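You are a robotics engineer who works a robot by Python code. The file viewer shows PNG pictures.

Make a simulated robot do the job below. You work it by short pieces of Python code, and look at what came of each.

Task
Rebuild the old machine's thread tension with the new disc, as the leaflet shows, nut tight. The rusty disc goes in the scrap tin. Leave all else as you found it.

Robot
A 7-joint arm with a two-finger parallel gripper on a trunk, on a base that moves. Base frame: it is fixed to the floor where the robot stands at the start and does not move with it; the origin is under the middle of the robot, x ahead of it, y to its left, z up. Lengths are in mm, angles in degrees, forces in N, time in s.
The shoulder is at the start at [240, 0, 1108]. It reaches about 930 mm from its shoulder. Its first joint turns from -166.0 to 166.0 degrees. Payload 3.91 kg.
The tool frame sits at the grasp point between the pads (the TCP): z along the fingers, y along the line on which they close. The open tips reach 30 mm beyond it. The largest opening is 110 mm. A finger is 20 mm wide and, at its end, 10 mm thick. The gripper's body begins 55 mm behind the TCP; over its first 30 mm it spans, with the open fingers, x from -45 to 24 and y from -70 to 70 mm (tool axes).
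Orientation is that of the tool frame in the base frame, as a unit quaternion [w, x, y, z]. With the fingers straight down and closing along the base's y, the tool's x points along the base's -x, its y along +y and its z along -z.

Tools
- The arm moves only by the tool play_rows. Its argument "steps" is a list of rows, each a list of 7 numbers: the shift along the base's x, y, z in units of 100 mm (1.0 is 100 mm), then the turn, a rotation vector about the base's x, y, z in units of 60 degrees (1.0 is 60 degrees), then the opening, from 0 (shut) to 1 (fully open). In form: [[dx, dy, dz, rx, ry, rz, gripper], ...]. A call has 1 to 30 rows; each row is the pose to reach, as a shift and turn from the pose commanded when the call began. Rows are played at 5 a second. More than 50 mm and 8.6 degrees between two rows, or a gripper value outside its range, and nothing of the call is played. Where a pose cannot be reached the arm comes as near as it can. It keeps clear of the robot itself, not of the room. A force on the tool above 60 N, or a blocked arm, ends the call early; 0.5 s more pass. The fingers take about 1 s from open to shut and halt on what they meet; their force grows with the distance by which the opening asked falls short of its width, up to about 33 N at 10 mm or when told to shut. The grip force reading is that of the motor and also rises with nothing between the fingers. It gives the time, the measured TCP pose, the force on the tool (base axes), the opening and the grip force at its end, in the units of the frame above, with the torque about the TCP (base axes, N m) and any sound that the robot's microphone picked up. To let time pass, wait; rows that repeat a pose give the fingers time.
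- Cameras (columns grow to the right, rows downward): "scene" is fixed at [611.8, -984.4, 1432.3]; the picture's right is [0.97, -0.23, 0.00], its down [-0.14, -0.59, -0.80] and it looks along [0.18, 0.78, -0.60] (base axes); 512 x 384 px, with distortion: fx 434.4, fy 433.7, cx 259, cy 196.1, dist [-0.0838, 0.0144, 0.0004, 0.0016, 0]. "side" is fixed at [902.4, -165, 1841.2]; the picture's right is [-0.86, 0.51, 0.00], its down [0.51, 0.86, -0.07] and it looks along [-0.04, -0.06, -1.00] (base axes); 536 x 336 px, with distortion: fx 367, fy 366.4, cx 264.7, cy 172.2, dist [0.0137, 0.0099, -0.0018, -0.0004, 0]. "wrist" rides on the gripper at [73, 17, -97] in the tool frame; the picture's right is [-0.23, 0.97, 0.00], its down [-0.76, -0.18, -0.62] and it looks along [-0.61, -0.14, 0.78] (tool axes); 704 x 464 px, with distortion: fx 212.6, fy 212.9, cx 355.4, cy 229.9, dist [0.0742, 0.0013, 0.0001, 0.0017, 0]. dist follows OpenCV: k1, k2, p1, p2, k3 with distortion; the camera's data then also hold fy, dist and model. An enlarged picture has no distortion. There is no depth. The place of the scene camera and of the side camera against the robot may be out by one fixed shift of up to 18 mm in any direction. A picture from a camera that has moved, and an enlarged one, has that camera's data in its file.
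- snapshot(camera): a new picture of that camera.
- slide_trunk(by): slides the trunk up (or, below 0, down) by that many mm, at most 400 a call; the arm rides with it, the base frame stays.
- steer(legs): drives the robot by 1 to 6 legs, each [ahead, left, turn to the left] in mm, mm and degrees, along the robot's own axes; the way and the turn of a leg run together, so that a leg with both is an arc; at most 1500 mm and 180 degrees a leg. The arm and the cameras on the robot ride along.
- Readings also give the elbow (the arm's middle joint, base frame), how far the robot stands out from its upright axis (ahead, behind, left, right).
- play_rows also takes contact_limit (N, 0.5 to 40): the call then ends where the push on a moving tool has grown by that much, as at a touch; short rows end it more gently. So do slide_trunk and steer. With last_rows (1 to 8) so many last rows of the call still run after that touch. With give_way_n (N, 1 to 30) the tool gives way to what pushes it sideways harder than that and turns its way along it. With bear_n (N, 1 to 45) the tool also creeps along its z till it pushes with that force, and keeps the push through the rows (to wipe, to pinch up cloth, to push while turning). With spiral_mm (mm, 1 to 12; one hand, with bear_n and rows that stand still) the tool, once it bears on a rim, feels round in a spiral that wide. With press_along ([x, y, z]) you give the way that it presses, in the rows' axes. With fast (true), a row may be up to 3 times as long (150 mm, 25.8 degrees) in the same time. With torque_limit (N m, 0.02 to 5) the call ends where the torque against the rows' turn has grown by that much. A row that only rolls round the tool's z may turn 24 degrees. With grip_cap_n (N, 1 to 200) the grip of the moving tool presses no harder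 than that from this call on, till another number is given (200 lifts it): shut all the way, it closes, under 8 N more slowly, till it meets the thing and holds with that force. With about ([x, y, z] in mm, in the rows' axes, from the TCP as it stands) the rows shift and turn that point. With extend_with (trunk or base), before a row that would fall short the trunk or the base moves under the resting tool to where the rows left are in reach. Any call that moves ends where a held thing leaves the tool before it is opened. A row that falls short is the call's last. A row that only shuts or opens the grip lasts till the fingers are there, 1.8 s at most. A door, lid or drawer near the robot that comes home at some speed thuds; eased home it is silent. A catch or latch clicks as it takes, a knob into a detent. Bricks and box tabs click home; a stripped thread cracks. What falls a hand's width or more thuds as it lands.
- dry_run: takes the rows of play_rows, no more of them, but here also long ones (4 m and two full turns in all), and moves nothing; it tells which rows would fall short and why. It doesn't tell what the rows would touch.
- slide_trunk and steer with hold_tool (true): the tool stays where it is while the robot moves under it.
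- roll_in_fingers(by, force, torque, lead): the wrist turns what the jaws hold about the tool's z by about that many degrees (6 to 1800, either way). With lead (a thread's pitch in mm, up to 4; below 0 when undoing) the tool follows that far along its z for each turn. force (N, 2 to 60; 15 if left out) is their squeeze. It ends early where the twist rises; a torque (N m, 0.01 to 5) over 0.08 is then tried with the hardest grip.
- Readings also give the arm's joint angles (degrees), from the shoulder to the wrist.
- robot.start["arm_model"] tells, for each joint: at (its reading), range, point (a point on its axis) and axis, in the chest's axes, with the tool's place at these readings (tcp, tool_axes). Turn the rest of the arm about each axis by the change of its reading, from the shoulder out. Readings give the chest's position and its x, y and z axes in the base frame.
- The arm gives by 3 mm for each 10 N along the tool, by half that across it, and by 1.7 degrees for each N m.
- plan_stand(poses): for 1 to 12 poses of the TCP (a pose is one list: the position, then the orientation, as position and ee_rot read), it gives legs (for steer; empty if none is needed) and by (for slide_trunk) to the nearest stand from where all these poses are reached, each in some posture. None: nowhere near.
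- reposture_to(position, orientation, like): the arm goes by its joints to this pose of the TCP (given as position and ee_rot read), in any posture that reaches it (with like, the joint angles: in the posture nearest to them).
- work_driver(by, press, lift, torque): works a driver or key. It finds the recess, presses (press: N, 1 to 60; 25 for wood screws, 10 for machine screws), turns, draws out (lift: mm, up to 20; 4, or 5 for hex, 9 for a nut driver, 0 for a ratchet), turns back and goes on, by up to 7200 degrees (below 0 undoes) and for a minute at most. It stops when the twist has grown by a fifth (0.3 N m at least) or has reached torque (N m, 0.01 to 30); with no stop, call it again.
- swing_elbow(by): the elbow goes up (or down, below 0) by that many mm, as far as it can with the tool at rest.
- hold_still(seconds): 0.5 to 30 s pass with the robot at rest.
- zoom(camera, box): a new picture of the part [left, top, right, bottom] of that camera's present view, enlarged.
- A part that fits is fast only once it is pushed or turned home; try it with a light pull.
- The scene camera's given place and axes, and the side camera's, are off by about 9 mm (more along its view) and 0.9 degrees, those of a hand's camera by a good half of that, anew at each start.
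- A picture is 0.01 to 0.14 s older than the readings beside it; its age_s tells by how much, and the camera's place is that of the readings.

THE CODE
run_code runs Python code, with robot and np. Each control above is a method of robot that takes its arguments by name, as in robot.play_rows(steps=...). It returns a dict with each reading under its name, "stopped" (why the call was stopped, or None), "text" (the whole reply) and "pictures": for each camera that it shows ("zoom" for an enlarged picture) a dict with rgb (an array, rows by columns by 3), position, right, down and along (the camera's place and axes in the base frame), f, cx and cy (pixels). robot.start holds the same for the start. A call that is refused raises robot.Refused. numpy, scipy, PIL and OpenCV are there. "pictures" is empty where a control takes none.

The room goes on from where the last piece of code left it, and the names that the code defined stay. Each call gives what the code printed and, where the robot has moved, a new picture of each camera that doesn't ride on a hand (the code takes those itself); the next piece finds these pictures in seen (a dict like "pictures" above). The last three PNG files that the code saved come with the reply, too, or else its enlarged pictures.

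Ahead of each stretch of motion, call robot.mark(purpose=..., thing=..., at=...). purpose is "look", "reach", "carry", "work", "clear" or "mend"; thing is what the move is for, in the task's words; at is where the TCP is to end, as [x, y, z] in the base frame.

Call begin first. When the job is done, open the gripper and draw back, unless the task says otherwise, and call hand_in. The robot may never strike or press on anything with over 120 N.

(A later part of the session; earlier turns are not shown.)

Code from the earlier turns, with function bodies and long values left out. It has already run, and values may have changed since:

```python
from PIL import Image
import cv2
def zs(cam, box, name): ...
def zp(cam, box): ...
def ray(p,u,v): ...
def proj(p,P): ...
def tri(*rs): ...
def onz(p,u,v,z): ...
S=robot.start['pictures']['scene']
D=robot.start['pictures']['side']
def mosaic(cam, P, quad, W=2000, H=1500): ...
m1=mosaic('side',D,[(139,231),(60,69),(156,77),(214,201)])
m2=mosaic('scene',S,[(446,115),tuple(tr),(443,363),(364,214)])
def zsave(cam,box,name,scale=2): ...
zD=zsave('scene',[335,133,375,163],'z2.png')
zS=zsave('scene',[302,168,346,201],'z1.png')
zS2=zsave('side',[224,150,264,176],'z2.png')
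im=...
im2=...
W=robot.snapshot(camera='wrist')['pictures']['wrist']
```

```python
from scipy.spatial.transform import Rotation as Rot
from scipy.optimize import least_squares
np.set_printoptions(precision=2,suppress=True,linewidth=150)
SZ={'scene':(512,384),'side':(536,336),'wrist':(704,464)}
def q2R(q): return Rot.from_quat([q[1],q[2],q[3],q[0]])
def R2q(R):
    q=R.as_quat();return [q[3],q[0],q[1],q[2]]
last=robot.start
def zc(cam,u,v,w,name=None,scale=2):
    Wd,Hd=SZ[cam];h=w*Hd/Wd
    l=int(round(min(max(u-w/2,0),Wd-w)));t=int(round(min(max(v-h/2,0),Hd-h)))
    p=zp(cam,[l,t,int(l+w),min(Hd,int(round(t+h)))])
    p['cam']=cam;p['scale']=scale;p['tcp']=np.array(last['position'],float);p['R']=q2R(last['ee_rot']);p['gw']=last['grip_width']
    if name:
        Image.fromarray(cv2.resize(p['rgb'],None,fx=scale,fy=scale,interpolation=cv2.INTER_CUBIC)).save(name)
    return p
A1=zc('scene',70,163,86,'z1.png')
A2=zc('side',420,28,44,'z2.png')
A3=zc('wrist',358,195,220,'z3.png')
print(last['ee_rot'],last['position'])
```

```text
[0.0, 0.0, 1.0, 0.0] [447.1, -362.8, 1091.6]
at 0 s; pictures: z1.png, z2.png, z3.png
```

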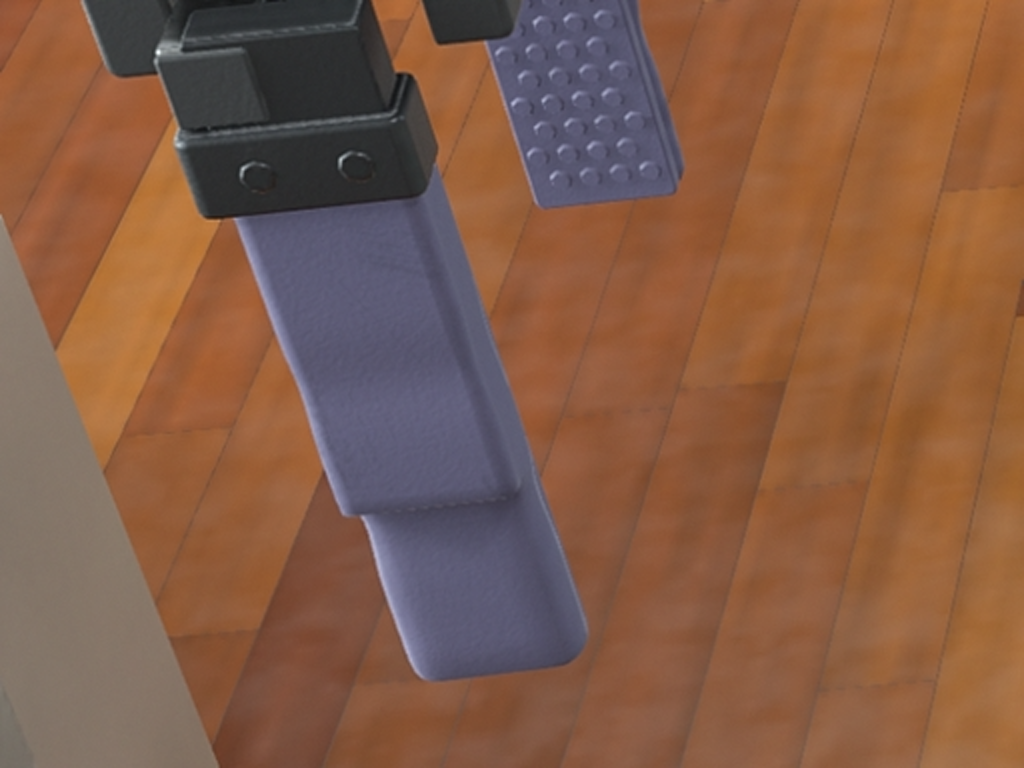

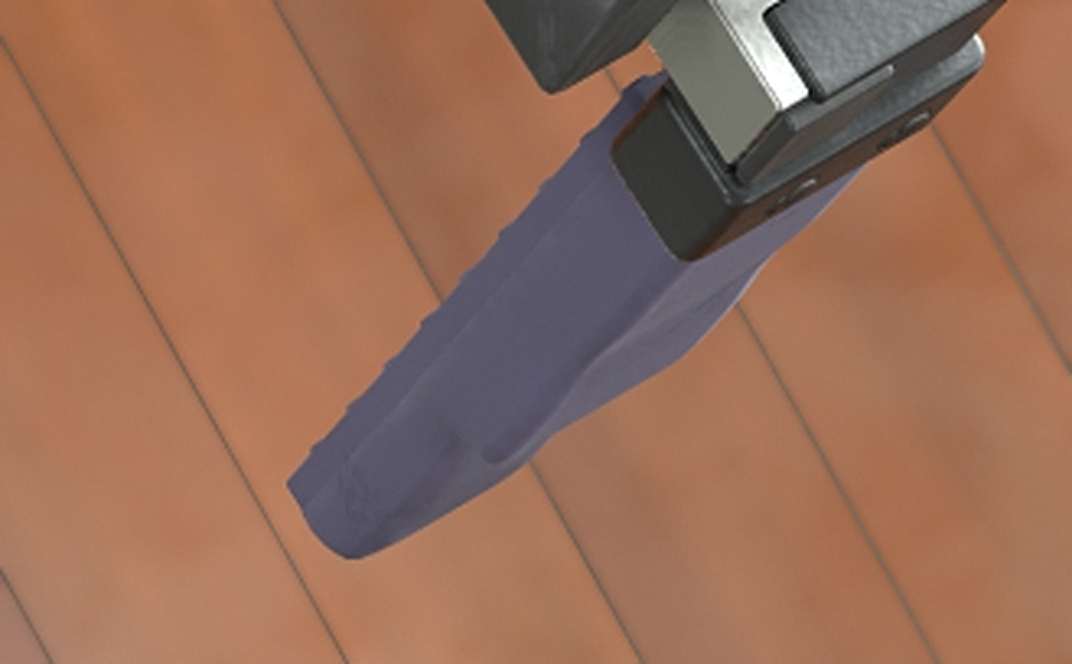

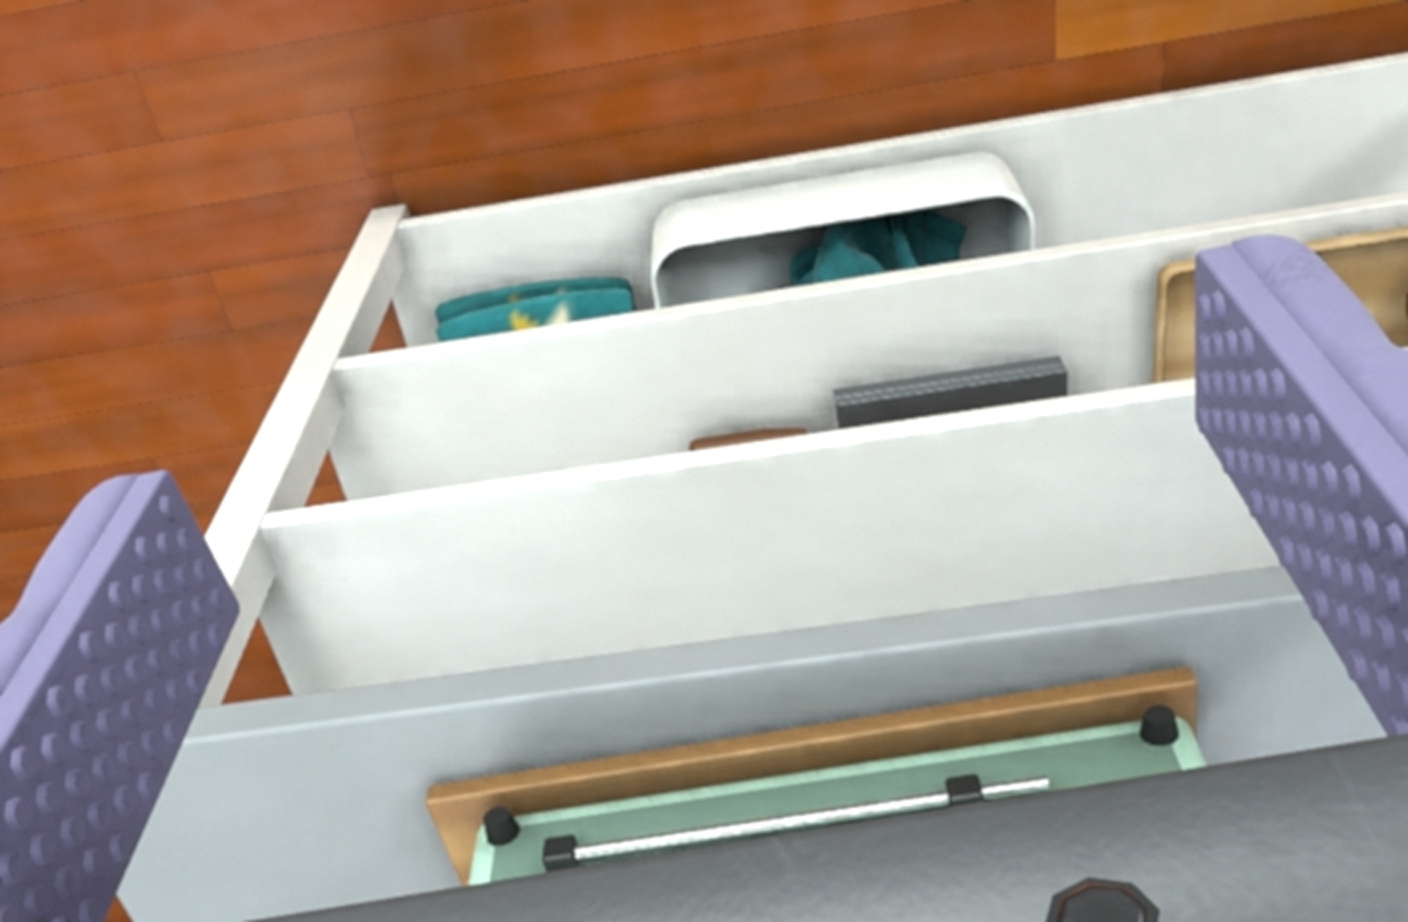

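```python
A4=zc('scene',326,143,76,'z1.png')
A5=zc('side',268,308,88,'z2.png')
A6=zc('scene',262,164,50,'z3.png',1)
```

```text
at 0 s; pictures: z1.png, z2.png, z3.png
```

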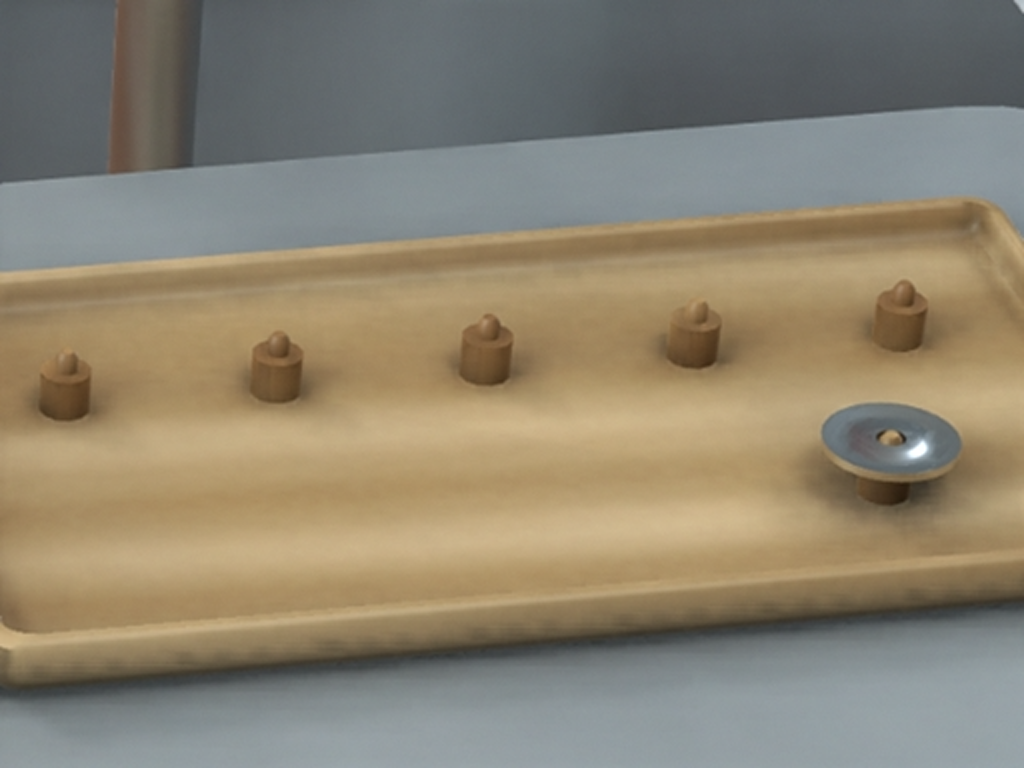

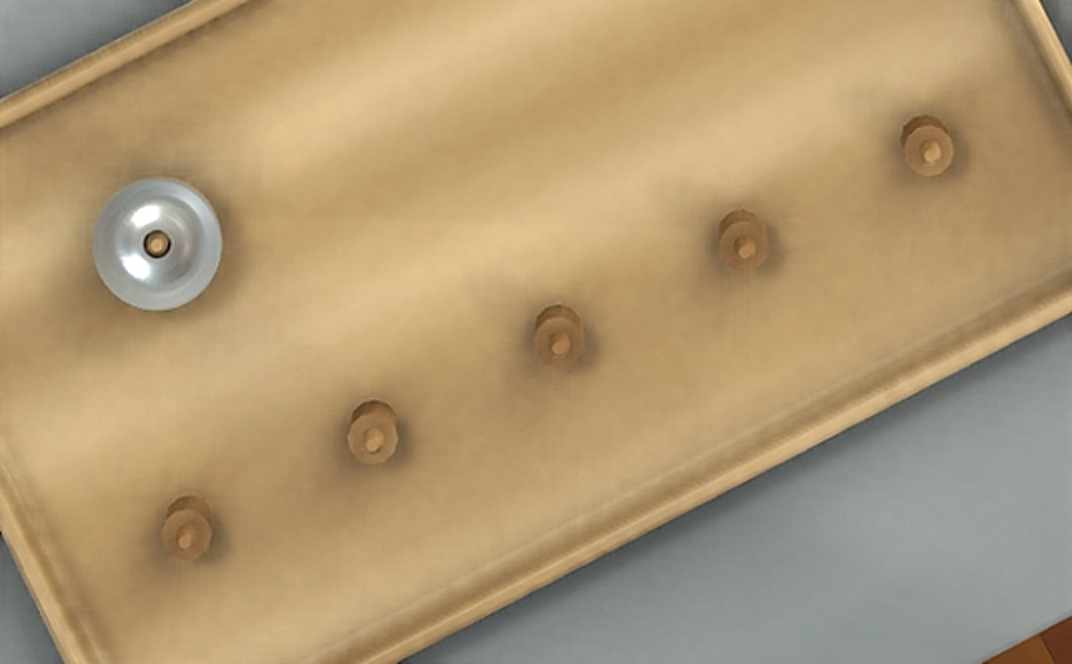

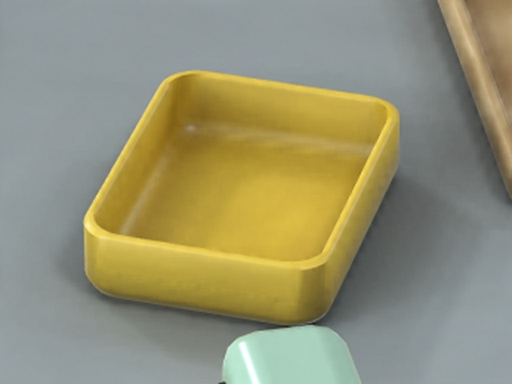

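```python
for p,c in ((zS,'scene'),(zS2,'side'),(zD,'scene')):
    p['cam']=c;p['scale']=2;p['tcp']=np.array(last['position']);p['R']=q2R(last['ee_rot']);p['gw']=110.2
Df=dict(D);Df.update(cam='side',scale=1,tcp=A1['tcp'],R=A1['R'],gw=110.2)
Sf=dict(S);Sf.update(cam='scene',scale=1,tcp=A1['tcp'],R=A1['R'],gw=110.2)
OBS=[]
def ob(p,name,u,v,s=0.3): OBS.append((p,name,u,v,s))
ob(A1,('pad',1,1),538,209);ob(A1,('pad',-1,1),679,194)
ob(A2,('pad',-1,1),287,485,0.5)
ob(A3,('pad',1,1),1196,254,.15);ob(A3,('pad',-1,1),1197,425,.15);ob(A3,('pad',1,-1),166,469,.15);ob(A3,('pad',-1,-1),240,607,.15)
ob(zS,'nut',511,183,.15);ob(zS2,'nut',515,302,.15)
for i,(a,b) in enumerate(zip([(66,370),(278,352),(488,334),(696,318),(902,301)],[(929,152),(744,247),(560,343),(373,439),(186,535)])):
    ob(A4,'P%d'%(i+1),*a,.4);ob(A5,'P%d'%(i+1),*b,.4)
ob(zD,'new',495.5,346,.2);ob(A5,'new',157,244,.3)
ob(A6,'tin',247,166,2);ob(Df,'tin',319.5,242.5,2)
PTS={'nut':[909,-275,913],'new':[1127,31,776],'tin':[840,16,780]}
for i in range(5):PTS['P%d'%(i+1)]=[950+50*i,100,770]
CAL={'scene':np.zeros(6),'side':np.zeros(6),'wrist':np.zeros(6),'pad':np.array([9.5,0.5,30.])}
def cray(p,u,v,cal=None):
    cal=cal or CAL
    s=p['scale'];o,d=ray(p,(u+.5)/s-.5,(v+.5)/s-.5)
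    c=cal[p['cam']]
    if p['cam']=='wrist':
        return o+p['R'].apply(c[:3]), Rot.from_rotvec(p['R'].apply(np.radians(c[3:]))).apply(d)
    return o+c[:3],Rot.from_rotvec(np.radians(c[3:])).apply(d)
def cproj(p,P):
    c=CAL[p['cam']];q=dict(p)
    if p['cam']=='wrist': dp=p['R'].apply(c[:3]);R=Rot.from_rotvec(p['R'].apply(np.radians(c[3:])))
    else: dp=c[:3];R=Rot.from_rotvec(np.radians(c[3:]))
    q['position']=p['position']+dp
    for k in('right','down','along'):q[k]=R.apply(p[k])
    return (proj(q,P)+.5)*p['scale']-.5
def conz(p,u,v,z):
    o,d=cray(p,u,v);return o+d*(z-o[2])/d[2]
EXTRA=[lambda P:[(P['P%d'%i][2]-P['P1'][2])/0.1 for i in range(2,6)]]
def solve(verbose=True):
    names=list(PTS)
    def unpack(x):
        cal={'scene':x[0:6],'side':x[6:12],'wrist':x[12:18],'pad':x[18:21]}
        return cal,x[21:24],{n:x[24+3*i:27+3*i] for i,n in enumerate(names)}
    def res(x,rep=False):
        cal,sh,P=unpack(x);r=[]
        for p,n,u,v,s in OBS:
            o,d=cray(p,u,v,cal)
            if isinstance(n,tuple):
                w,e,z=cal['pad'];X=p['tcp']+p['R'].apply([n[1]*w,n[2]*(p['gw']/2+e),z])
            elif n.startswith('T_'): X=p['tcp']+p['R'].apply(P[n])
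            else:X=P[n]
            a=np.cross(d,p['down']);a/=np.linalg.norm(a);b=np.cross(d,a)
            e2=np.array([a@(X-o),b@(X-o)])
            if rep and (rep>1 or np.abs(e2/s).max()>1.5):print(p['cam'],n,e2)
            r+=list(e2/s)
        for c in('scene','side'): r+=list((cal[c][:3]-sh)/6)+list(cal[c][3:]/0.6)
        r+=list(sh/9)+list(cal['wrist'][:3]/3.5)+list(cal['wrist'][3:]/0.35)+list((cal['pad']-[9.5,.5,30])/[.5,.5,.3])
        for f in EXTRA:r+=list(f(P))
        return np.array(r)
    x0=np.concatenate([CAL['scene'],CAL['side'],CAL['wrist'],CAL['pad'],np.zeros(3)]+[np.array(PTS[n],float) for n in names])
    s=least_squares(res,x0)
    cal,sh,P=unpack(s.x);CAL.update(cal);PTS.update(P)
    sd=np.sqrt(np.diag(np.linalg.pinv(s.jac.T@s.jac)))
    if verbose:
        res(s.x,verbose);print('cost',s.cost,CAL)
        for i,n in enumerate(names):print(n,P[n],sd[24+3*i:27+3*i])
solve(2)
zt=PTS['P1'][2]-14
print('table edge',conz(Df,240,28,zt),conz(Df,372,283,zt),conz(Df,290,336,zt),conz(Df,205,336,zt))
def Rdown(az): # fingers down, tool +x (camera side) toward azimuth az
    return Rot.from_euler('z',az-180,degrees=True)*q2R([0,0,1,0])
for az in (68,180,248):
    poses=[list(PTS[n]+[0,0,h])+R2q(Rdown(az)) for n,h in(('nut',0),('nut',80),('P1',30),('P4',30),('new',25),('tin',10))]
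    print(az,robot.plan_stand(poses=[[float(v) for v in p] for p in poses])['text'])
```

```text
scene ('pad', 1, 1) [-0.19 -0.03]
scene ('pad', -1, 1) [0.2  0.03]
side ('pad', -1, 1) [ 0.03 -0.01]
wrist ('pad', 1, 1) [-0.08  0.02]
wrist ('pad', -1, 1) [0.08 0.03]
wrist ('pad', 1, -1) [-0.02  0.03]
wrist ('pad', -1, -1) [ 0.01 -0.09]
scene nut [-0.01 -0.  ]
side nut [-0.01  0.  ]
scene P1 [-0.11  0.1 ]
side P1 [-0.09  0.08]
scene P2 [-0.04 -0.05]
side P2 [-0.05 -0.01]
scene P3 [ 0.16 -0.12]
side P3 [ 0.13 -0.09]
scene P4 [0.03 0.05]
side P4 [0.04 0.02]
scene P5 [-0.05  0.01]
side P5 [-0.05  0.01]
scene new [0.01 0.  ]
side new [ 0.02 -0.  ]
scene tin [0.15 0.02]
side tin [ 0.14 -0.04]
cost 5.1584077037970095 {'scene': array([-1.64,  4.61, -3.93, -0.12,  0.37,  0.41]), 'side': array([ 0.28,  2.23, -2.52,  0.01, -0.4 , -0.28]), 'wrist': array([-1.43,  0.91, -6.39,  0.31, -0.14, -0.34]), 'pad': array([ 9.67,  0.35, 30.04])}
nut [ 906.92 -273.06  907.08] [3.62 3.12 2.32]
new [1126.93   42.95  766.41] [6.29 6.05 5.56]
tin [838.48  24.9  768.42] [4.15 5.33 5.82]
P1 [958.87 119.23 763.19] [5.1  6.13 5.97]
P2 [1008.14  115.67  763.19] [5.49 6.26 5.97]
P3 [1057.32  112.36  763.19] [5.91 6.4  5.97]
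P4 [1106.66  108.66  763.19] [6.34 6.55 5.97]
P5 [1155.94  105.08  763.19] [6.79 6.71 5.97]
table edge [ 706.45 -649.46  749.19] [767.44 205.75 749.19] [1049.61  212.04  749.19] [1259.86   86.49  749.19]
68 legs: [[300.0, 75.0, 0.0]]
by: 0.0
180 legs: [[300.0, 75.0, 0.0]]
by: 0.0
248 legs: [[300.0, 75.0, 0.0]]
by: 0.0
at 0 s; pictures: scene, side
```

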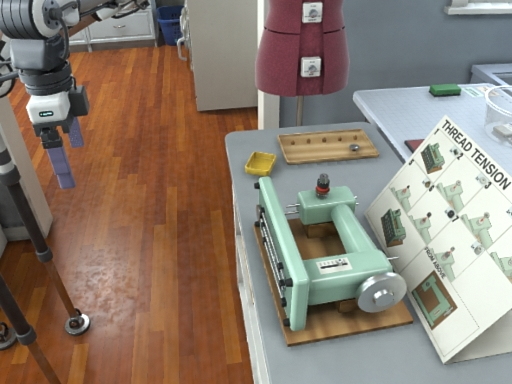

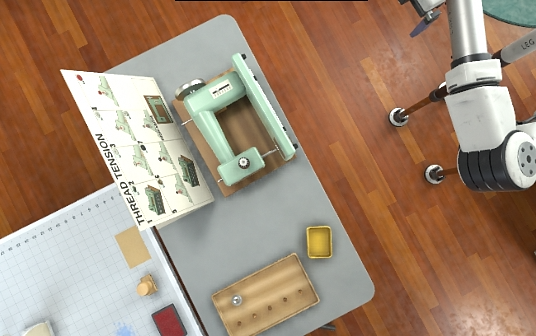

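```python
AM=robot.start['arm_model']
q0=np.array(AM['at']);rng=np.array(AM['range'])
def fk(q):
    R=Rot.identity();t=np.zeros(3);pts=[]
    for i in range(7):
        p=np.array(AM['point'][i]);a=np.array(AM['axis'][i]);pts.append(R.apply(p)+t)
        Ri=Rot.from_rotvec(a*np.radians(q[i]-q0[i]))
        t=t+R.apply(p-Ri.apply(p));R=R*Ri
    return R.apply(AM['tcp'])+t,R*Rot.from_matrix(np.array(AM['tool_axes']).T),pts
def ik(P,R,qs,chest):
    mid=rng.mean(1);half=(rng[:,1]-rng[:,0])/2
    def f(q):
        p,r,_=fk(q)
        return np.concatenate([p+chest-P,np.degrees((r*R.inv()).as_rotvec())*3,(q-qs)*0.02,((q-mid)/half)**7*0.4])
    s=least_squares(f,np.clip(qs,rng[:,0]+.1,rng[:,1]-.1),bounds=(rng[:,0],rng[:,1]),max_nfev=25)
    return s.x,np.abs(s.fun[:6]).max()
def Rtilt(az,phi): # phi>0: fingers point toward camera side (camera up)
    return Rdown(az)*Rot.from_euler('y',phi,degrees=True)
def interp(P0,R0,P1,R1,n):
    rv=(R1*R0.inv()).as_rotvec()
    return [(P0+(P1-P0)*k/n,Rot.from_rotvec(rv*k/n)*R0) for k in range(1,n+1)]
Rp=Rtilt(356,60);Rs=Rtilt(248,-50)
seq=[('stud',PTS['nut']+[0,0,20],Rdown(248)),('P4',PTS['P4']+[0,0,30],Rdown(248)),('tin',PTS['tin']+[0,0,20],Rdown(248)),
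     ('pick',PTS['new']-Rp.apply([0,0,24]),Rp),('set',np.array([1030,45,770])-Rs.apply([0,0,24]),Rs),('regrasp',np.array([1030,45,785]),Rdown(248)),('stud',PTS['nut']+[0,0,20],Rdown(248))]
for b in ([300,0],[300,75]):
    chest=np.array([140.2+b[0],b[1],1109.]);q=q0.copy();P,R,_=fk(q);P=P+chest
    print(b)
    for n,P1,R1 in seq:
        for p,r in interp(P,R,P1,R1,6): q,e=ik(p,r,q,chest)
        P,R=P1,R1
        print(n,q.round(0),round(e,2),(fk(q)[2][3]+chest).round(0))
print(robot.plan_stand(poses=[[float(v) for v in list(p)+R2q(r)] for n,p,r in seq])['text'])
```

```text
[300, 0]
stud [-19. 103.  95. 113.  80.  81.  20.] 0.0 [ 884.   84. 1184.]
P4 [-51.  90. 107.  83.  88.  73.  81.] 0.0 [ 793.  258. 1100.]
tin [-71.  93. 114. 139. 106.  72.  43.] 0.0 [ 688.  330. 1117.]
pick [-79.  11.  76. 113. 164.  55.   3.] 4.47 [589.  72. 758.]
set [-40.  79. 111. 108. 140. 113.  42.] 0.0 [ 830.  200. 1026.]
regrasp [-58.  75.  95. 102. 106.  88.  67.] 0.0 [ 752.  276. 1011.]
stud [-19.  86.  84. 113.  91.  97.  19.] 0.0 [ 891.   86. 1090.]
[300, 75]
stud [ -7. 102.  97. 102.  79.  81.  18.] 0.0 [ 894.   85. 1181.]
P4 [-44.  91. 108.  85.  87.  72.  72.] 0.0 [ 821.  303. 1105.]
tin [-57.  93. 114. 138. 106.  72.  29.] 0.0 [ 765.  358. 1113.]
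pick [-72.  11.  76. 113. 164.  55.  -0.] 20.4 [597. 138. 757.]
set [-23.  90. 119. 103. 121. 106.  28.] 0.0 [ 883.  190. 1089.]
regrasp [-48.  83. 102. 103.  99.  80.  56.] 0.0 [ 803.  318. 1059.]
stud [ -8.  93.  89. 102.  87.  91.  17.] 0.0 [ 901.   89. 1127.]
legs: [[300.0, 75.0, 0.0]]
by: 0.0
at 0 s; pictures: scene, side
```

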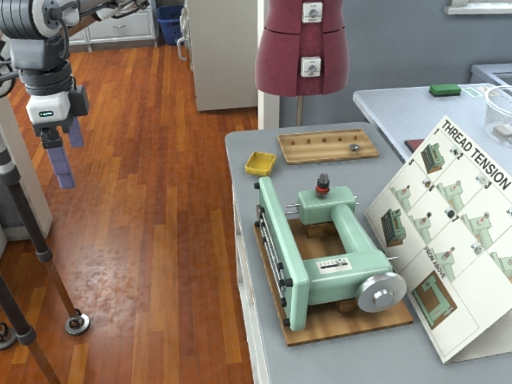

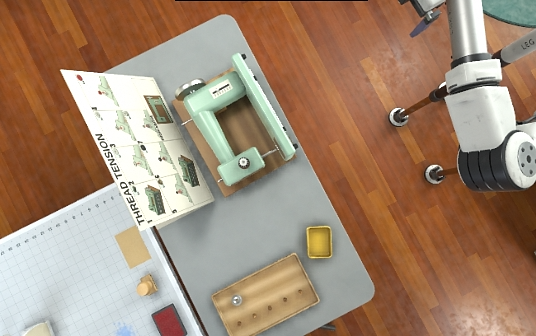

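```python
Wf=dict(W);Wf.update(cam='wrist',scale=1,tcp=A1['tcp'],R=A1['R'],gw=110.2)
o1,d1=cray(Sf,300,110);o2,d2=cray(Wf,660,260)
t=np.linalg.solve(np.array([d1[:2],-d2[:2]]).T,(o2-o1)[:2]);print('pole',o1+d1*t[0],o2+d2*t[1], 'radius',46/434*t[0]*0.95)
def ik2(P,R,qs,chest):
    # elbow left and as high as the joints let it, j7 free
    lo=rng[:,0].copy();hi=rng[:,1].copy();lo[6]=-400;hi[6]=400;lo[4]=-300;hi[4]=300;hi[5]=170
    def f(q):
        p,r,pts=fk(q)
        return np.concatenate([p+chest-P,np.degrees((r*R.inv()).as_rotvec())*3,[(pts[3][2]-40)*0.02]])
    s=least_squares(f,qs,bounds=(lo,hi),max_nfev=30)
    return s.x,np.abs(s.fun[:6]).max()
for b in ([260,0],[300,75]):
    chest=np.array([140.2+b[0],b[1],1109.]);print(b)
    for a in range(-180,91,30):
        R=Rtilt(a,56);P=np.array([1100,43,767])-R.apply([0,0,24])
        q,e=ik2(P,R,np.array([-51,90,107,83,88,73,81.]),chest)
        print(a,q.round(0),round(e,1),(fk(q)[2][3]+chest).round(0))
```

```text
pole [1075.9   417.74  712.38] [1075.9   417.74  691.8 ] radius 164.92062118800592
[260, 0]
-180 [ -8.  79. 109.  11.  73. 115. 178.] 49.6 [ 853.   18. 1029.]
-150 [-17.  78. 104.  11.  55. 112. 151.] 38.2 [ 845.   67. 1024.]
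-120 [-23.  75. 102.  11.  40. 106. 130.] 13.3 [ 833.  102. 1009.]
-90 [-36.  93. 145.  52. -15.  71. 124.] 0.0 [ 802.  198. 1098.]
-60 [-62.  85. 117.  83.  23.  32.  89.] 0.1 [ 698.  299. 1063.]
-30 [ -59.   97.  130.  103.  212.   12. -127.] 0.0 [ 709.  295. 1129.]
0 [ -51.   97.  130.  111.  176.   48. -116.] 0.1 [ 748.  263. 1132.]
30 [ -41.   90.  123.  106.  157.   79. -121.] 0.2 [ 790.  215. 1091.]
60 [ -21.   96.  131.   89.  125.   88. -140.] 0.1 [ 846.  106. 1126.]
90 [ -4.  97. 147.  62.  89.  89. 216.] 0.1 [ 862.    3. 1122.]
[300, 75]
-180 [ -3.  77. 108.  11.  68. 120. 171.] 29.1 [ 890.   61. 1019.]
-150 [-11.  76. 104.  11.  50. 116. 146.] 16.0 [ 887.  108. 1012.]
-120 [-24.  88. 142.  40.  -2.  91. 131.] 0.1 [ 877.  201. 1067.]
-90 [-46.  91. 127.  73.   6.  55. 112.] 0.0 [ 810.  315. 1095.]
-60 [-56.  95. 128.  97.  -9.  17. 111.] 0.0 [ 764.  359. 1119.]
-30 [ -55.   97.  130.  113.  195.   24. -112.] 0.0 [ 767.  356. 1130.]
0 [ -43.   97.  131.  119.  174.   61. -120.] 0.1 [ 820.  303. 1130.]
30 [ -34.   87.  122.  111.  156.   90. -125.] 0.3 [ 854.  252. 1073.]
60 [ -15.   94.  128.   93.  123.   97. -146.] 0.2 [ 895.  144. 1115.]
90 [  3.  98. 147.  67.  84.  93. 208.] 0.1 [ 899.   38. 1132.]
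at 0 s; pictures: none, as the robot has not moved
```

```python
def show(r):
    global last
    last=r
    R=q2R(r['ee_rot']);x=R.apply([1,0,0]);z=R.apply([0,0,1])
    print('t',r['clock'],'pos',r['position'],'az %.1f'%(np.degrees(np.arctan2(x[1],x[0]))%360),'zaxis',np.round(z,4).tolist(),'F',r['contact_force'],'T',r['wrist_torque'],'gw',r['grip_width'],'gf',r['grip_force'],'stopped',r['stopped'])
    print('   q',r['joint angles'],'elbow',r['elbow'],'chest',r['chest position'])
    known={'stopped','text','clock','position','ee_rot','contact_force','wrist_torque','grip_width','grip_force','joint angles','elbow','trunk travel left (down, up)','robot x, y, heading','stands out','chest position','chest axes','pictures','arm_model'}
    ex={k:v for k,v in r.items() if k not in known}
    if ex:print('   ',ex)
    return r
def mark(p,t,at): robot.mark(purpose=p,thing=t,at=[float(round(v,1)) for v in at])
G=1.0
def cur(): return np.array(last['position'],float),q2R(last['ee_rot'])
def mkrows(wps,g=None,gspan=(0,1),v=42,w=7.8,r=25,ramp=2.5):
    """wps: [(P,R)]; smooth path with rounded corners; g: opening in mm at the end"""
    P0,R0=cur()
    K=[(P0,R0)]+[(np.array(p,float),R) for p,R in wps]
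    def lerp(a,b,t): return (a[0]+(b[0]-a[0])*t,Rot.from_rotvec((b[1]*a[1].inv()).as_rotvec()*t)*a[1])
    dense=[K[0]];prev=K[0]
    for i in range(1,len(K)):
        if i<len(K)-1:
            l1=np.linalg.norm(K[i][0]-K[i-1][0])+1e-6;l2=np.linalg.norm(K[i+1][0]-K[i][0])+1e-6
            rr=r[i-1] if isinstance(r,list) else r
            a=lerp(K[i],K[i-1],min(.5,rr/l1));b=lerp(K[i],K[i+1],min(.5,rr/l2))
            dense+=[lerp(prev,a,t) for t in np.linspace(0,1,20)[1:]]
            dense+=[lerp(lerp(a,K[i],t),lerp(K[i],b,t),t) for t in np.linspace(0,1,20)[1:]];prev=b
        else: dense+=[lerp(prev,K[i],t) for t in np.linspace(0,1,20)[1:]]
    s=np.cumsum([0]+[max(np.linalg.norm(b[0]-a[0])/v,np.degrees((b[1]*a[1].inv()).magnitude())/w,1e-9) for a,b in zip(dense,dense[1:])])
    L=s[-1]
    n=1
    while True:
        k=np.arange(n)+.5;vel=np.minimum(1,np.minimum(k,n-k)/ramp)
        if vel.sum()>=L:break
        n+=1
    ss=np.cumsum(vel)/vel.sum()*L
    rows=[];g1=G if g is None else g/110
    for j,x in enumerate(ss):
        i=min(np.searchsorted(s,x),len(s)-1);p,R=lerp(dense[i-1],dense[i],min(1,(x-s[i-1])/(s[i]-s[i-1])))
        f=np.clip(((j+1)/n-gspan[0])/max(gspan[1]-gspan[0],1e-6),0,1)
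        rows.append([float(a) for a in list((p-P0)/100)+list(np.degrees((R*R0.inv()).as_rotvec())/60)+[G+(g1-G)*f]])
    return rows
def play(rows,**kw):
    global G
    r=robot.play_rows(steps=rows,**kw);G=rows[-1][6]
    return show(r)
mark('reach','thread tension nut',[737,-363,1092])
show(robot.steer(legs=[[290,0,0]]))
R0=Rdown(248)
rows=mkrows([(PTS['nut']+[0,0,110],R0),(PTS['nut']+[0,0,52],R0)],g=34,gspan=(0,.7))
print(len(rows),robot.dry_run(steps=rows)['text'])
```

```text
t 2.3 pos [737.2, -361.4, 1090.4] az 180.0 zaxis [0.0, 0.0, -1.0] F [0.3, -0.6, -0.2] T [0.0, 0.02, -0.01] gw 110.2 gf 0.1 stopped None
   q [-2.2, 114.2, 76.1, 112.9, 62.4, 92.4, 65.7] elbow [857.3, -21.9, 1265.4] chest [430.4, 0.6, 1108.4]
13 every row is in reach
at 2 s; pictures: scene, side
```

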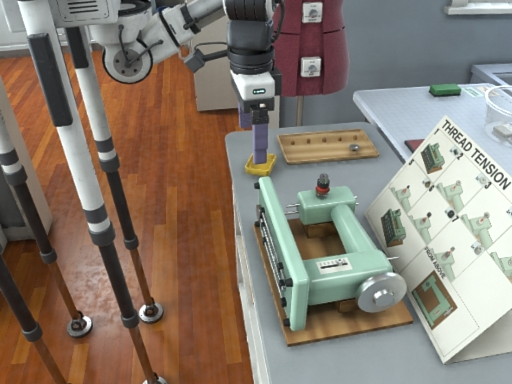

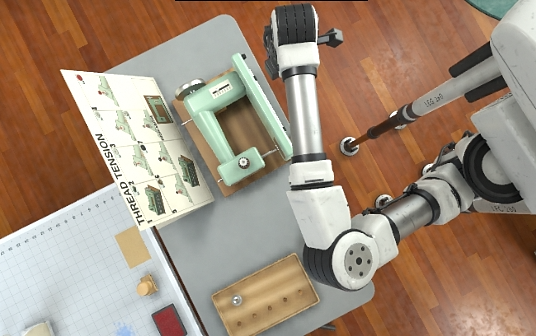

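```python
B1=zc('scene',250,135,86,'z1.png')
B0=zc('scene',225,85,150);Bs=zc('side',310,40,100)
mark('reach','thread tension nut',PTS['nut']+[0,0,20])
play(rows)
u,v=cproj(Sf,PTS['nut']+[0,0,5])[0]
B2=zc('scene',u,v,48,'z2.png')
B3=zc('wrist',355,178,110,'z3.png')
```

```text
t 5.4 pos [906.5, -273.4, 958.6] az 248.0 zaxis [0.0011, -0.0017, -1.0] F [0.1, 0.1, 0.4] T [0.0, -0.01, 0.03] gw 35.2 gf 0.1 stopped None
   q [-19.8, 106.2, 92.8, 110.4, 75.7, 81.8, 22.7] elbow [869.3, 84.0, 1205.2] chest [429.9, -0.8, 1107.1]
    {"joints allow a turn about the tool's z of": [150.0, -200.0]}
at 5 s; pictures: scene, side, z1.png, z2.png, z3.png
```

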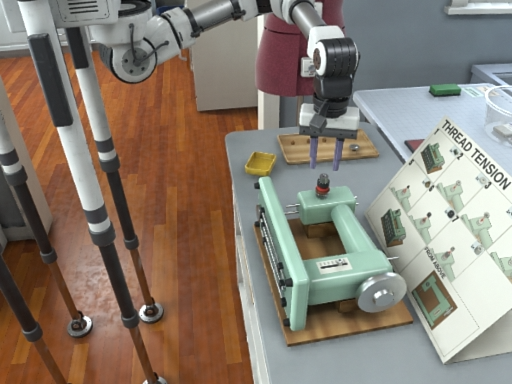

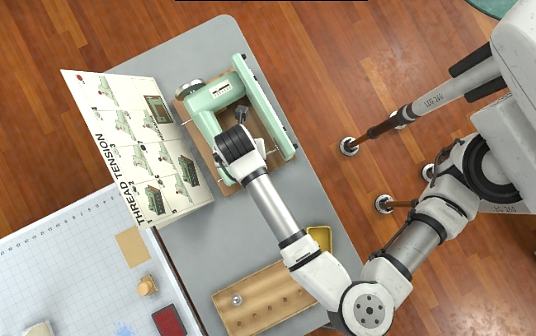

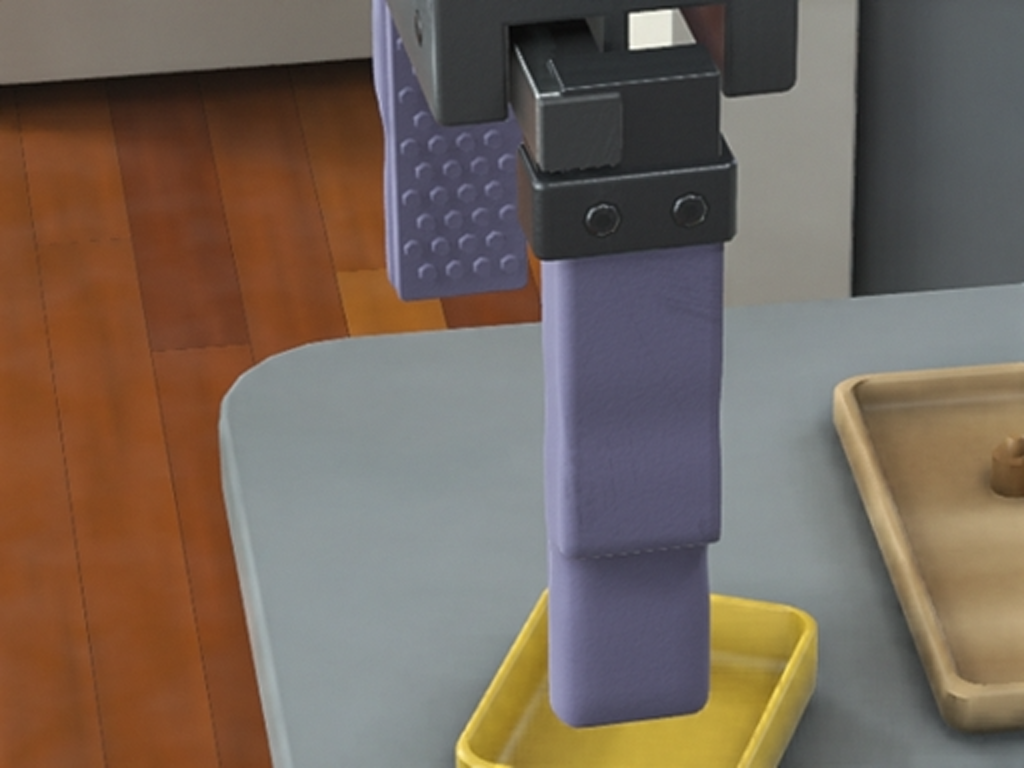

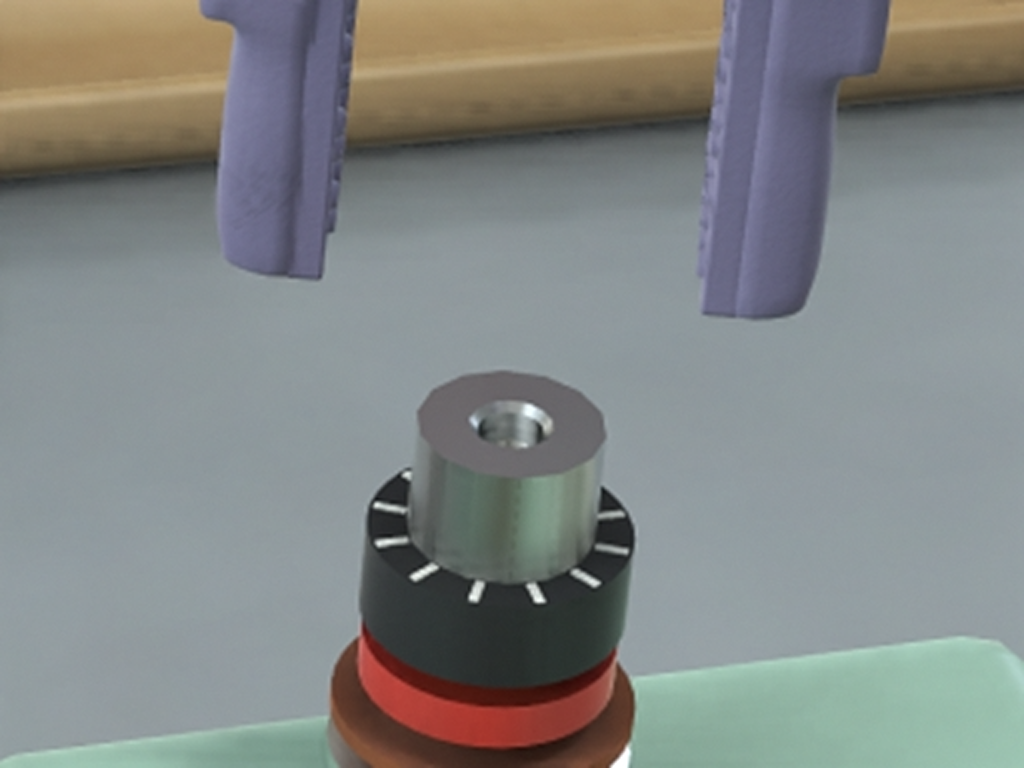

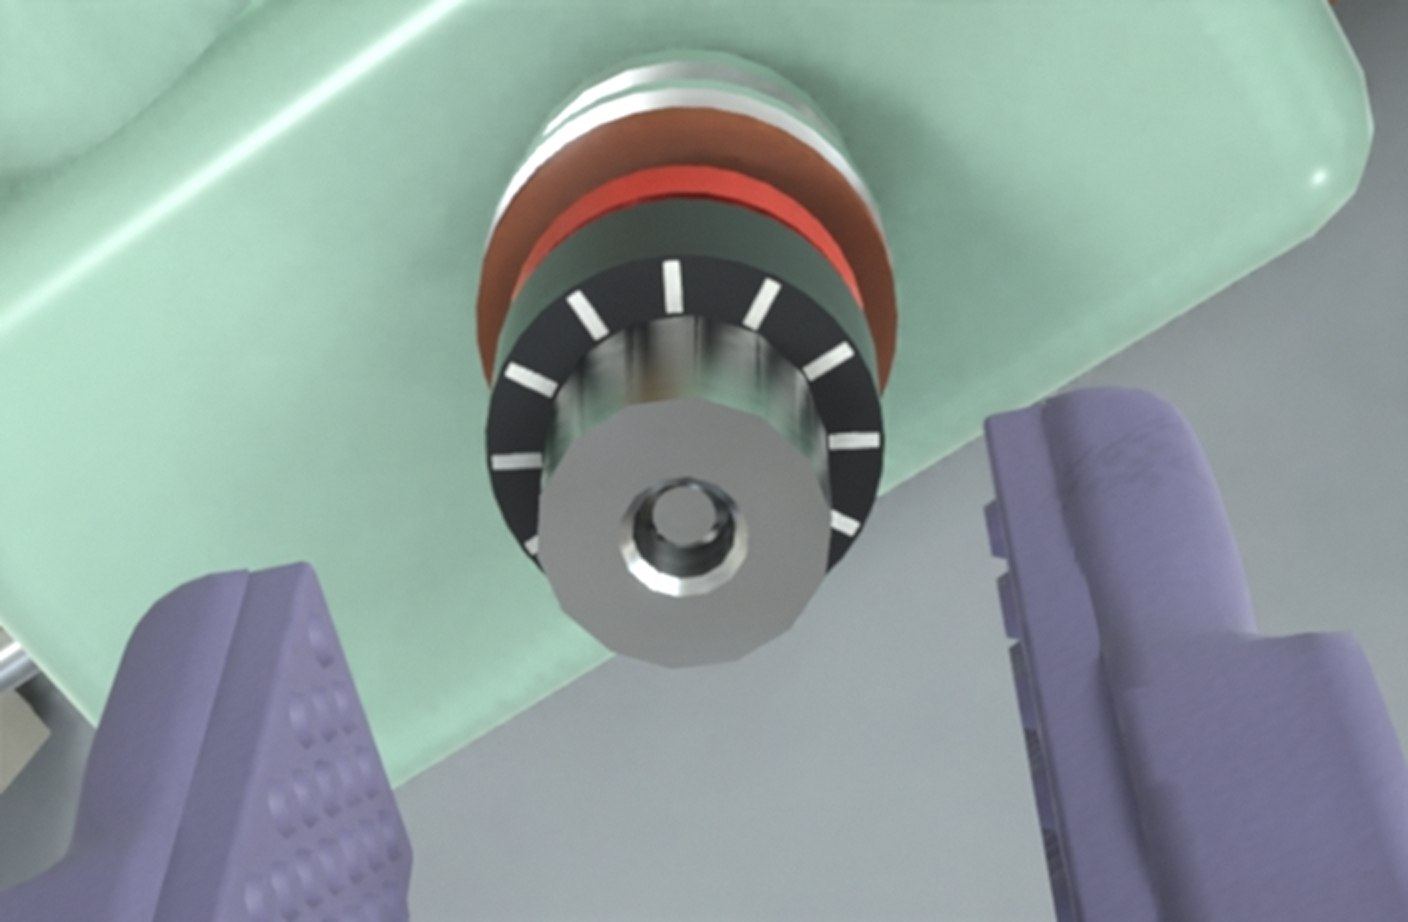

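```python
ob(B1,('pad',1,1),402,301,.2);ob(B1,('pad',-1,1),528,288,.2)
ob(B2,('pad',1,1),322,279,.15);ob(B2,('pad',1,-1),702,314,.15);ob(B2,'nut',511.5,423.5,.15)
ob(B3,('pad',1,1),984,416,.1);ob(B3,('pad',1,-1),311,560,.1);ob(B3,('pad',-1,-1),414,853,.15);ob(B3,'nut',684,536,.12)
POSE={}
def pkey(p): return tuple(np.round(p['tcp'],2))+(p['gw'],)
def solve(verbose=1,only=None):
    names=list(PTS);nn=len(names)
    dep=lambda p,n: p['cam']=='wrist' or isinstance(n,tuple) or n.startswith('T_')
    keys=list(dict.fromkeys(pkey(p) for p,n,*_ in OBS if dep(p,n)));nk=len(keys)
    O=[];Dd=[];Aa=[];Bb=[];ci=[];ki=[];pi=[];typ=[];sg=[];T=[];RM=[];GW=[];Sg=[]
    for p,n,u,v,s in OBS:
        sc=p['scale'];o,d=ray(p,(u+.5)/sc-.5,(v+.5)/sc-.5);a=np.cross(p['down'],d);a/=np.linalg.norm(a)
        O.append(o);Aa.append(a);Bb.append(np.cross(d,a));ci.append(['scene','side','wrist'].index(p['cam']))
        ki.append(keys.index(pkey(p)) if dep(p,n) else 0);ispad=isinstance(n,tuple)
        pi.append(0 if ispad else names.index(n));typ.append(2 if ispad else 1 if n.startswith('T_') else 0);sg.append(n[1:] if ispad else (0,0))
        T.append(p['tcp']);RM.append(p['R'].as_matrix());GW.append(p['gw']);Sg.append(s)
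    O,Aa,Bb,ci,ki,pi,typ,sg,T,RM,GW,Sg=map(np.array,(O,Aa,Bb,ci,ki,pi,typ,sg,T,RM,GW,Sg))
    wr=(ci==2)[:,None];mv=lambda M,v:np.einsum('nij,nj->ni',M,v)
    def res(x,rep=False):
        C=x[:18].reshape(3,6);pad=x[18:21];sh=x[21:24];P=x[24:24+3*nn].reshape(-1,3);N=x[24+3*nn:].reshape(-1,7)
        n=N[ki];c=C[ci];Rn=Rot.from_rotvec(np.radians(n[:,3:6])).as_matrix()
        loc=np.where((typ==2)[:,None],np.stack([sg[:,0]*pad[0],sg[:,1]*((GW+n[:,6])/2+pad[1]),np.full(len(sg),pad[2])],1),P[pi])
        X=np.where((typ>0)[:,None],T+n[:,:3]+mv(Rn,mv(RM,loc)),P[pi])
        o=np.where(wr,T+n[:,:3]+mv(Rn,O-T+mv(RM,c[:,:3])),O+c[:,:3])
        Rc=Rot.from_rotvec(np.radians(np.where(wr,mv(RM,c[:,3:]),c[:,3:]))).as_matrix()
        Rc=np.where(wr[:,:,None],Rn@Rc,Rc)
        e=np.stack([((X-o)*mv(Rc,Aa)).sum(1),((X-o)*mv(Rc,Bb)).sum(1)],1)
        if rep:
            for k,(p,nm,*_) in enumerate(OBS):
                if rep>1 or np.abs(e[k]/Sg[k]).max()>1.8:print(k,p['cam'],nm,e[k])
        Pd=dict(zip(names,P))
        return np.concatenate([(e/Sg[:,None]).ravel(),((C[:2,:3]-sh)/6).ravel(),(C[:2,3:]/.6).ravel(),sh/9,C[2,:3]/3.5,C[2,3:]/.35,(pad-[9.5,.5,30])/[.5,.5,.3],(N/[.5,.5,.5,.1,.1,.1,.5]).ravel()]+[np.array(f(Pd)) for f in EXTRA])
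    x0=np.concatenate([CAL['scene'],CAL['side'],CAL['wrist'],CAL['pad'],np.zeros(3)]+[np.array(PTS[n],float) for n in names]+[POSE.get(k,np.zeros(7)) for k in keys])
    s=least_squares(res,x0,x_scale='jac');x=s.x
    CAL.update(scene=x[:6],side=x[6:12],wrist=x[12:18],pad=x[18:21])
    PTS.update(zip(names,x[24:24+3*nn].reshape(-1,3)));POSE.update(zip(keys,x[24+3*nn:].reshape(-1,7)))
    sd=np.sqrt(np.diag(np.linalg.pinv(s.jac.T@s.jac)))
    res(x,verbose);print('cost %.1f'%s.cost)
    if only is None:print(CAL)
    for i,n in enumerate(names):
        if only is None or n in only:print(n,PTS[n],sd[24+3*i:27+3*i])
    for k in (keys if only is None else keys[-1:]):print(np.array(k),POSE[k])
def true_tcp():
    k=tuple(np.round(np.array(last['position'],float),2))+(last['grip_width'],)
    return np.array(last['position'])+POSE[k][:3]
solve()
print('nut from tcp',PTS['nut']-true_tcp())
print(last['text'])
```

```text
3 wrist ('pad', 1, 1) [-0.3  -0.12]
4 wrist ('pad', -1, 1) [-0.28  0.01]
5 wrist ('pad', 1, -1) [-0.34  0.06]
6 wrist ('pad', -1, -1) [-0.31  0.1 ]
25 scene ('pad', 1, 1) [-0.28  0.12]
31 wrist nut [ 0.22 -0.13]
cost 32.7
{'scene': array([ 2.63,  4.26,  2.51, -0.51,  0.41,  0.68]), 'side': array([ 3.63,  2.41,  4.02,  0.3 , -0.37, -0.01]), 'wrist': array([-2.03,  4.06, -6.72,  1.12,  0.11,  0.11]), 'pad': array([ 9.7 ,  0.72, 30.05])}
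nut [ 910.36 -269.21  903.81] [0.5  0.57 0.73]
new [1132.09   52.82  757.56] [1.77 1.78 2.85]
tin [839.79  32.85 760.23] [1.79 2.79 4.04]
P1 [961.49 129.69 753.59] [1.49 2.06 3.28]
P2 [1011.49  126.31  753.59] [1.6  2.05 3.29]
P3 [1061.39  123.19  753.6 ] [1.74 2.06 3.28]
P4 [1111.45  119.69  753.59] [1.89 2.08 3.28]
P5 [1161.45  116.29  753.59] [2.06 2.12 3.28]
[ 447.1 -362.8 1091.6  110.2] [-0.13  0.18 -0.23 -0.01  0.01  0.01 -0.17]
[ 737.2 -361.4 1090.4  110.2] [-0.03 -0.11 -0.21 -0.01  0.01 -0.   -0.06]
[ 906.5 -273.4  958.6   35.2] [ 0.15 -0.08  0.43  0.    0.09  0.03  0.34]
nut from tcp [  3.71   4.27 -55.22]
clock: 5.4
position: [906.5, -273.4, 958.6]
ee_rot: [0.0, -0.559, 0.829, -0.001]
contact_force: [0.1, 0.1, 0.4]
wrist_torque: [0.0, -0.01, 0.03]
grip_width: 35.2
grip_force: 0.1
joint angles: [-19.8, 106.2, 92.8, 110.4, 75.7, 81.8, 22.7]
elbow: [869.3, 84.0, 1205.2]
joints allow a turn about the tool's z of: [150.0, -200.0]
trunk travel left (down, up): [-623.0, 59.0]
robot x, y, heading: [292.0, -3.8, -0.2]
stands out: [678.0, 340.0, 340.0, 361.0]
chest position: [429.9, -0.8, 1107.1]
chest axes: [[1.0, 0.0, 0.0], [0.0, 1.0, 0.0], [0.0, 0.0, 1.0]]
at 5 s; pictures: none, as the robot has not moved
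```

```python
for p in (A3,B3):
    print(p['R'].inv().apply(p['position']-p['tcp']),[np.round(p['R'].inv().apply(p[k]),4).tolist() for k in('right','down','along')],p['f'],p['cx'],p['cy'])
def regist(a,b):
    # shift (in px of a) between a and b warped into a by their stated intrinsics
    s=b['f']/a['f'];M=np.float32([[s,0,b['cx']-s*a['cx']],[0,s,b['cy']-s*a['cy']]])
    h,w=a['rgb'].shape[:2]
    bw=cv2.warpAffine(b['rgb'],M,(w,h),flags=cv2.INTER_CUBIC|cv2.WARP_INVERSE_MAP)
    ga=cv2.GaussianBlur(cv2.cvtColor(a['rgb'],cv2.COLOR_RGB2GRAY).astype(np.float32),(0,0),2);gb=cv2.GaussianBlur(cv2.cvtColor(bw,cv2.COLOR_RGB2GRAY).astype(np.float32),(0,0),2)
    cc,Wm=cv2.findTransformECC(ga,gb,np.eye(2,3,dtype=np.float32),cv2.MOTION_AFFINE)
    return round(cc,3),np.round(Wm[:,:2],4).tolist(),Wm@[w/2,h/2,1]-[w/2,h/2]
C1=zc('wrist',358,195,220,'z1.png')
print(regist(B3,C1))
C2=zc('scene',u,v,110);print(regist(B2,C2))
print(robot.snapshot(camera='wrist')['text'])
```

```text
[ 72.7  17.7 -96.5] [[-0.2272, 0.9738, -0.0001], [-0.7617, -0.1778, -0.6231], [-0.6067, -0.1415, 0.7822]] 686.2 344.9 341.3
[ 73.61  16.5  -97.75] [[-0.2285, 0.9735, -0.0035], [-0.7604, -0.1806, -0.6239], [-0.6079, -0.14, 0.7816]] 1368.1 355.0 560.2
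(0.994, [[0.9994000196456909, 0.0005000000237487257], [-0.00019999999494757503, 0.9980000257492065]], array([-0.65, -0.52]))
(0.99, [[0.9976999759674072, 0.0], [0.0005000000237487257, 1.0003999471664429]], array([-0.88, -0.25]))
taken
at 5 s; pictures: z1.png
```

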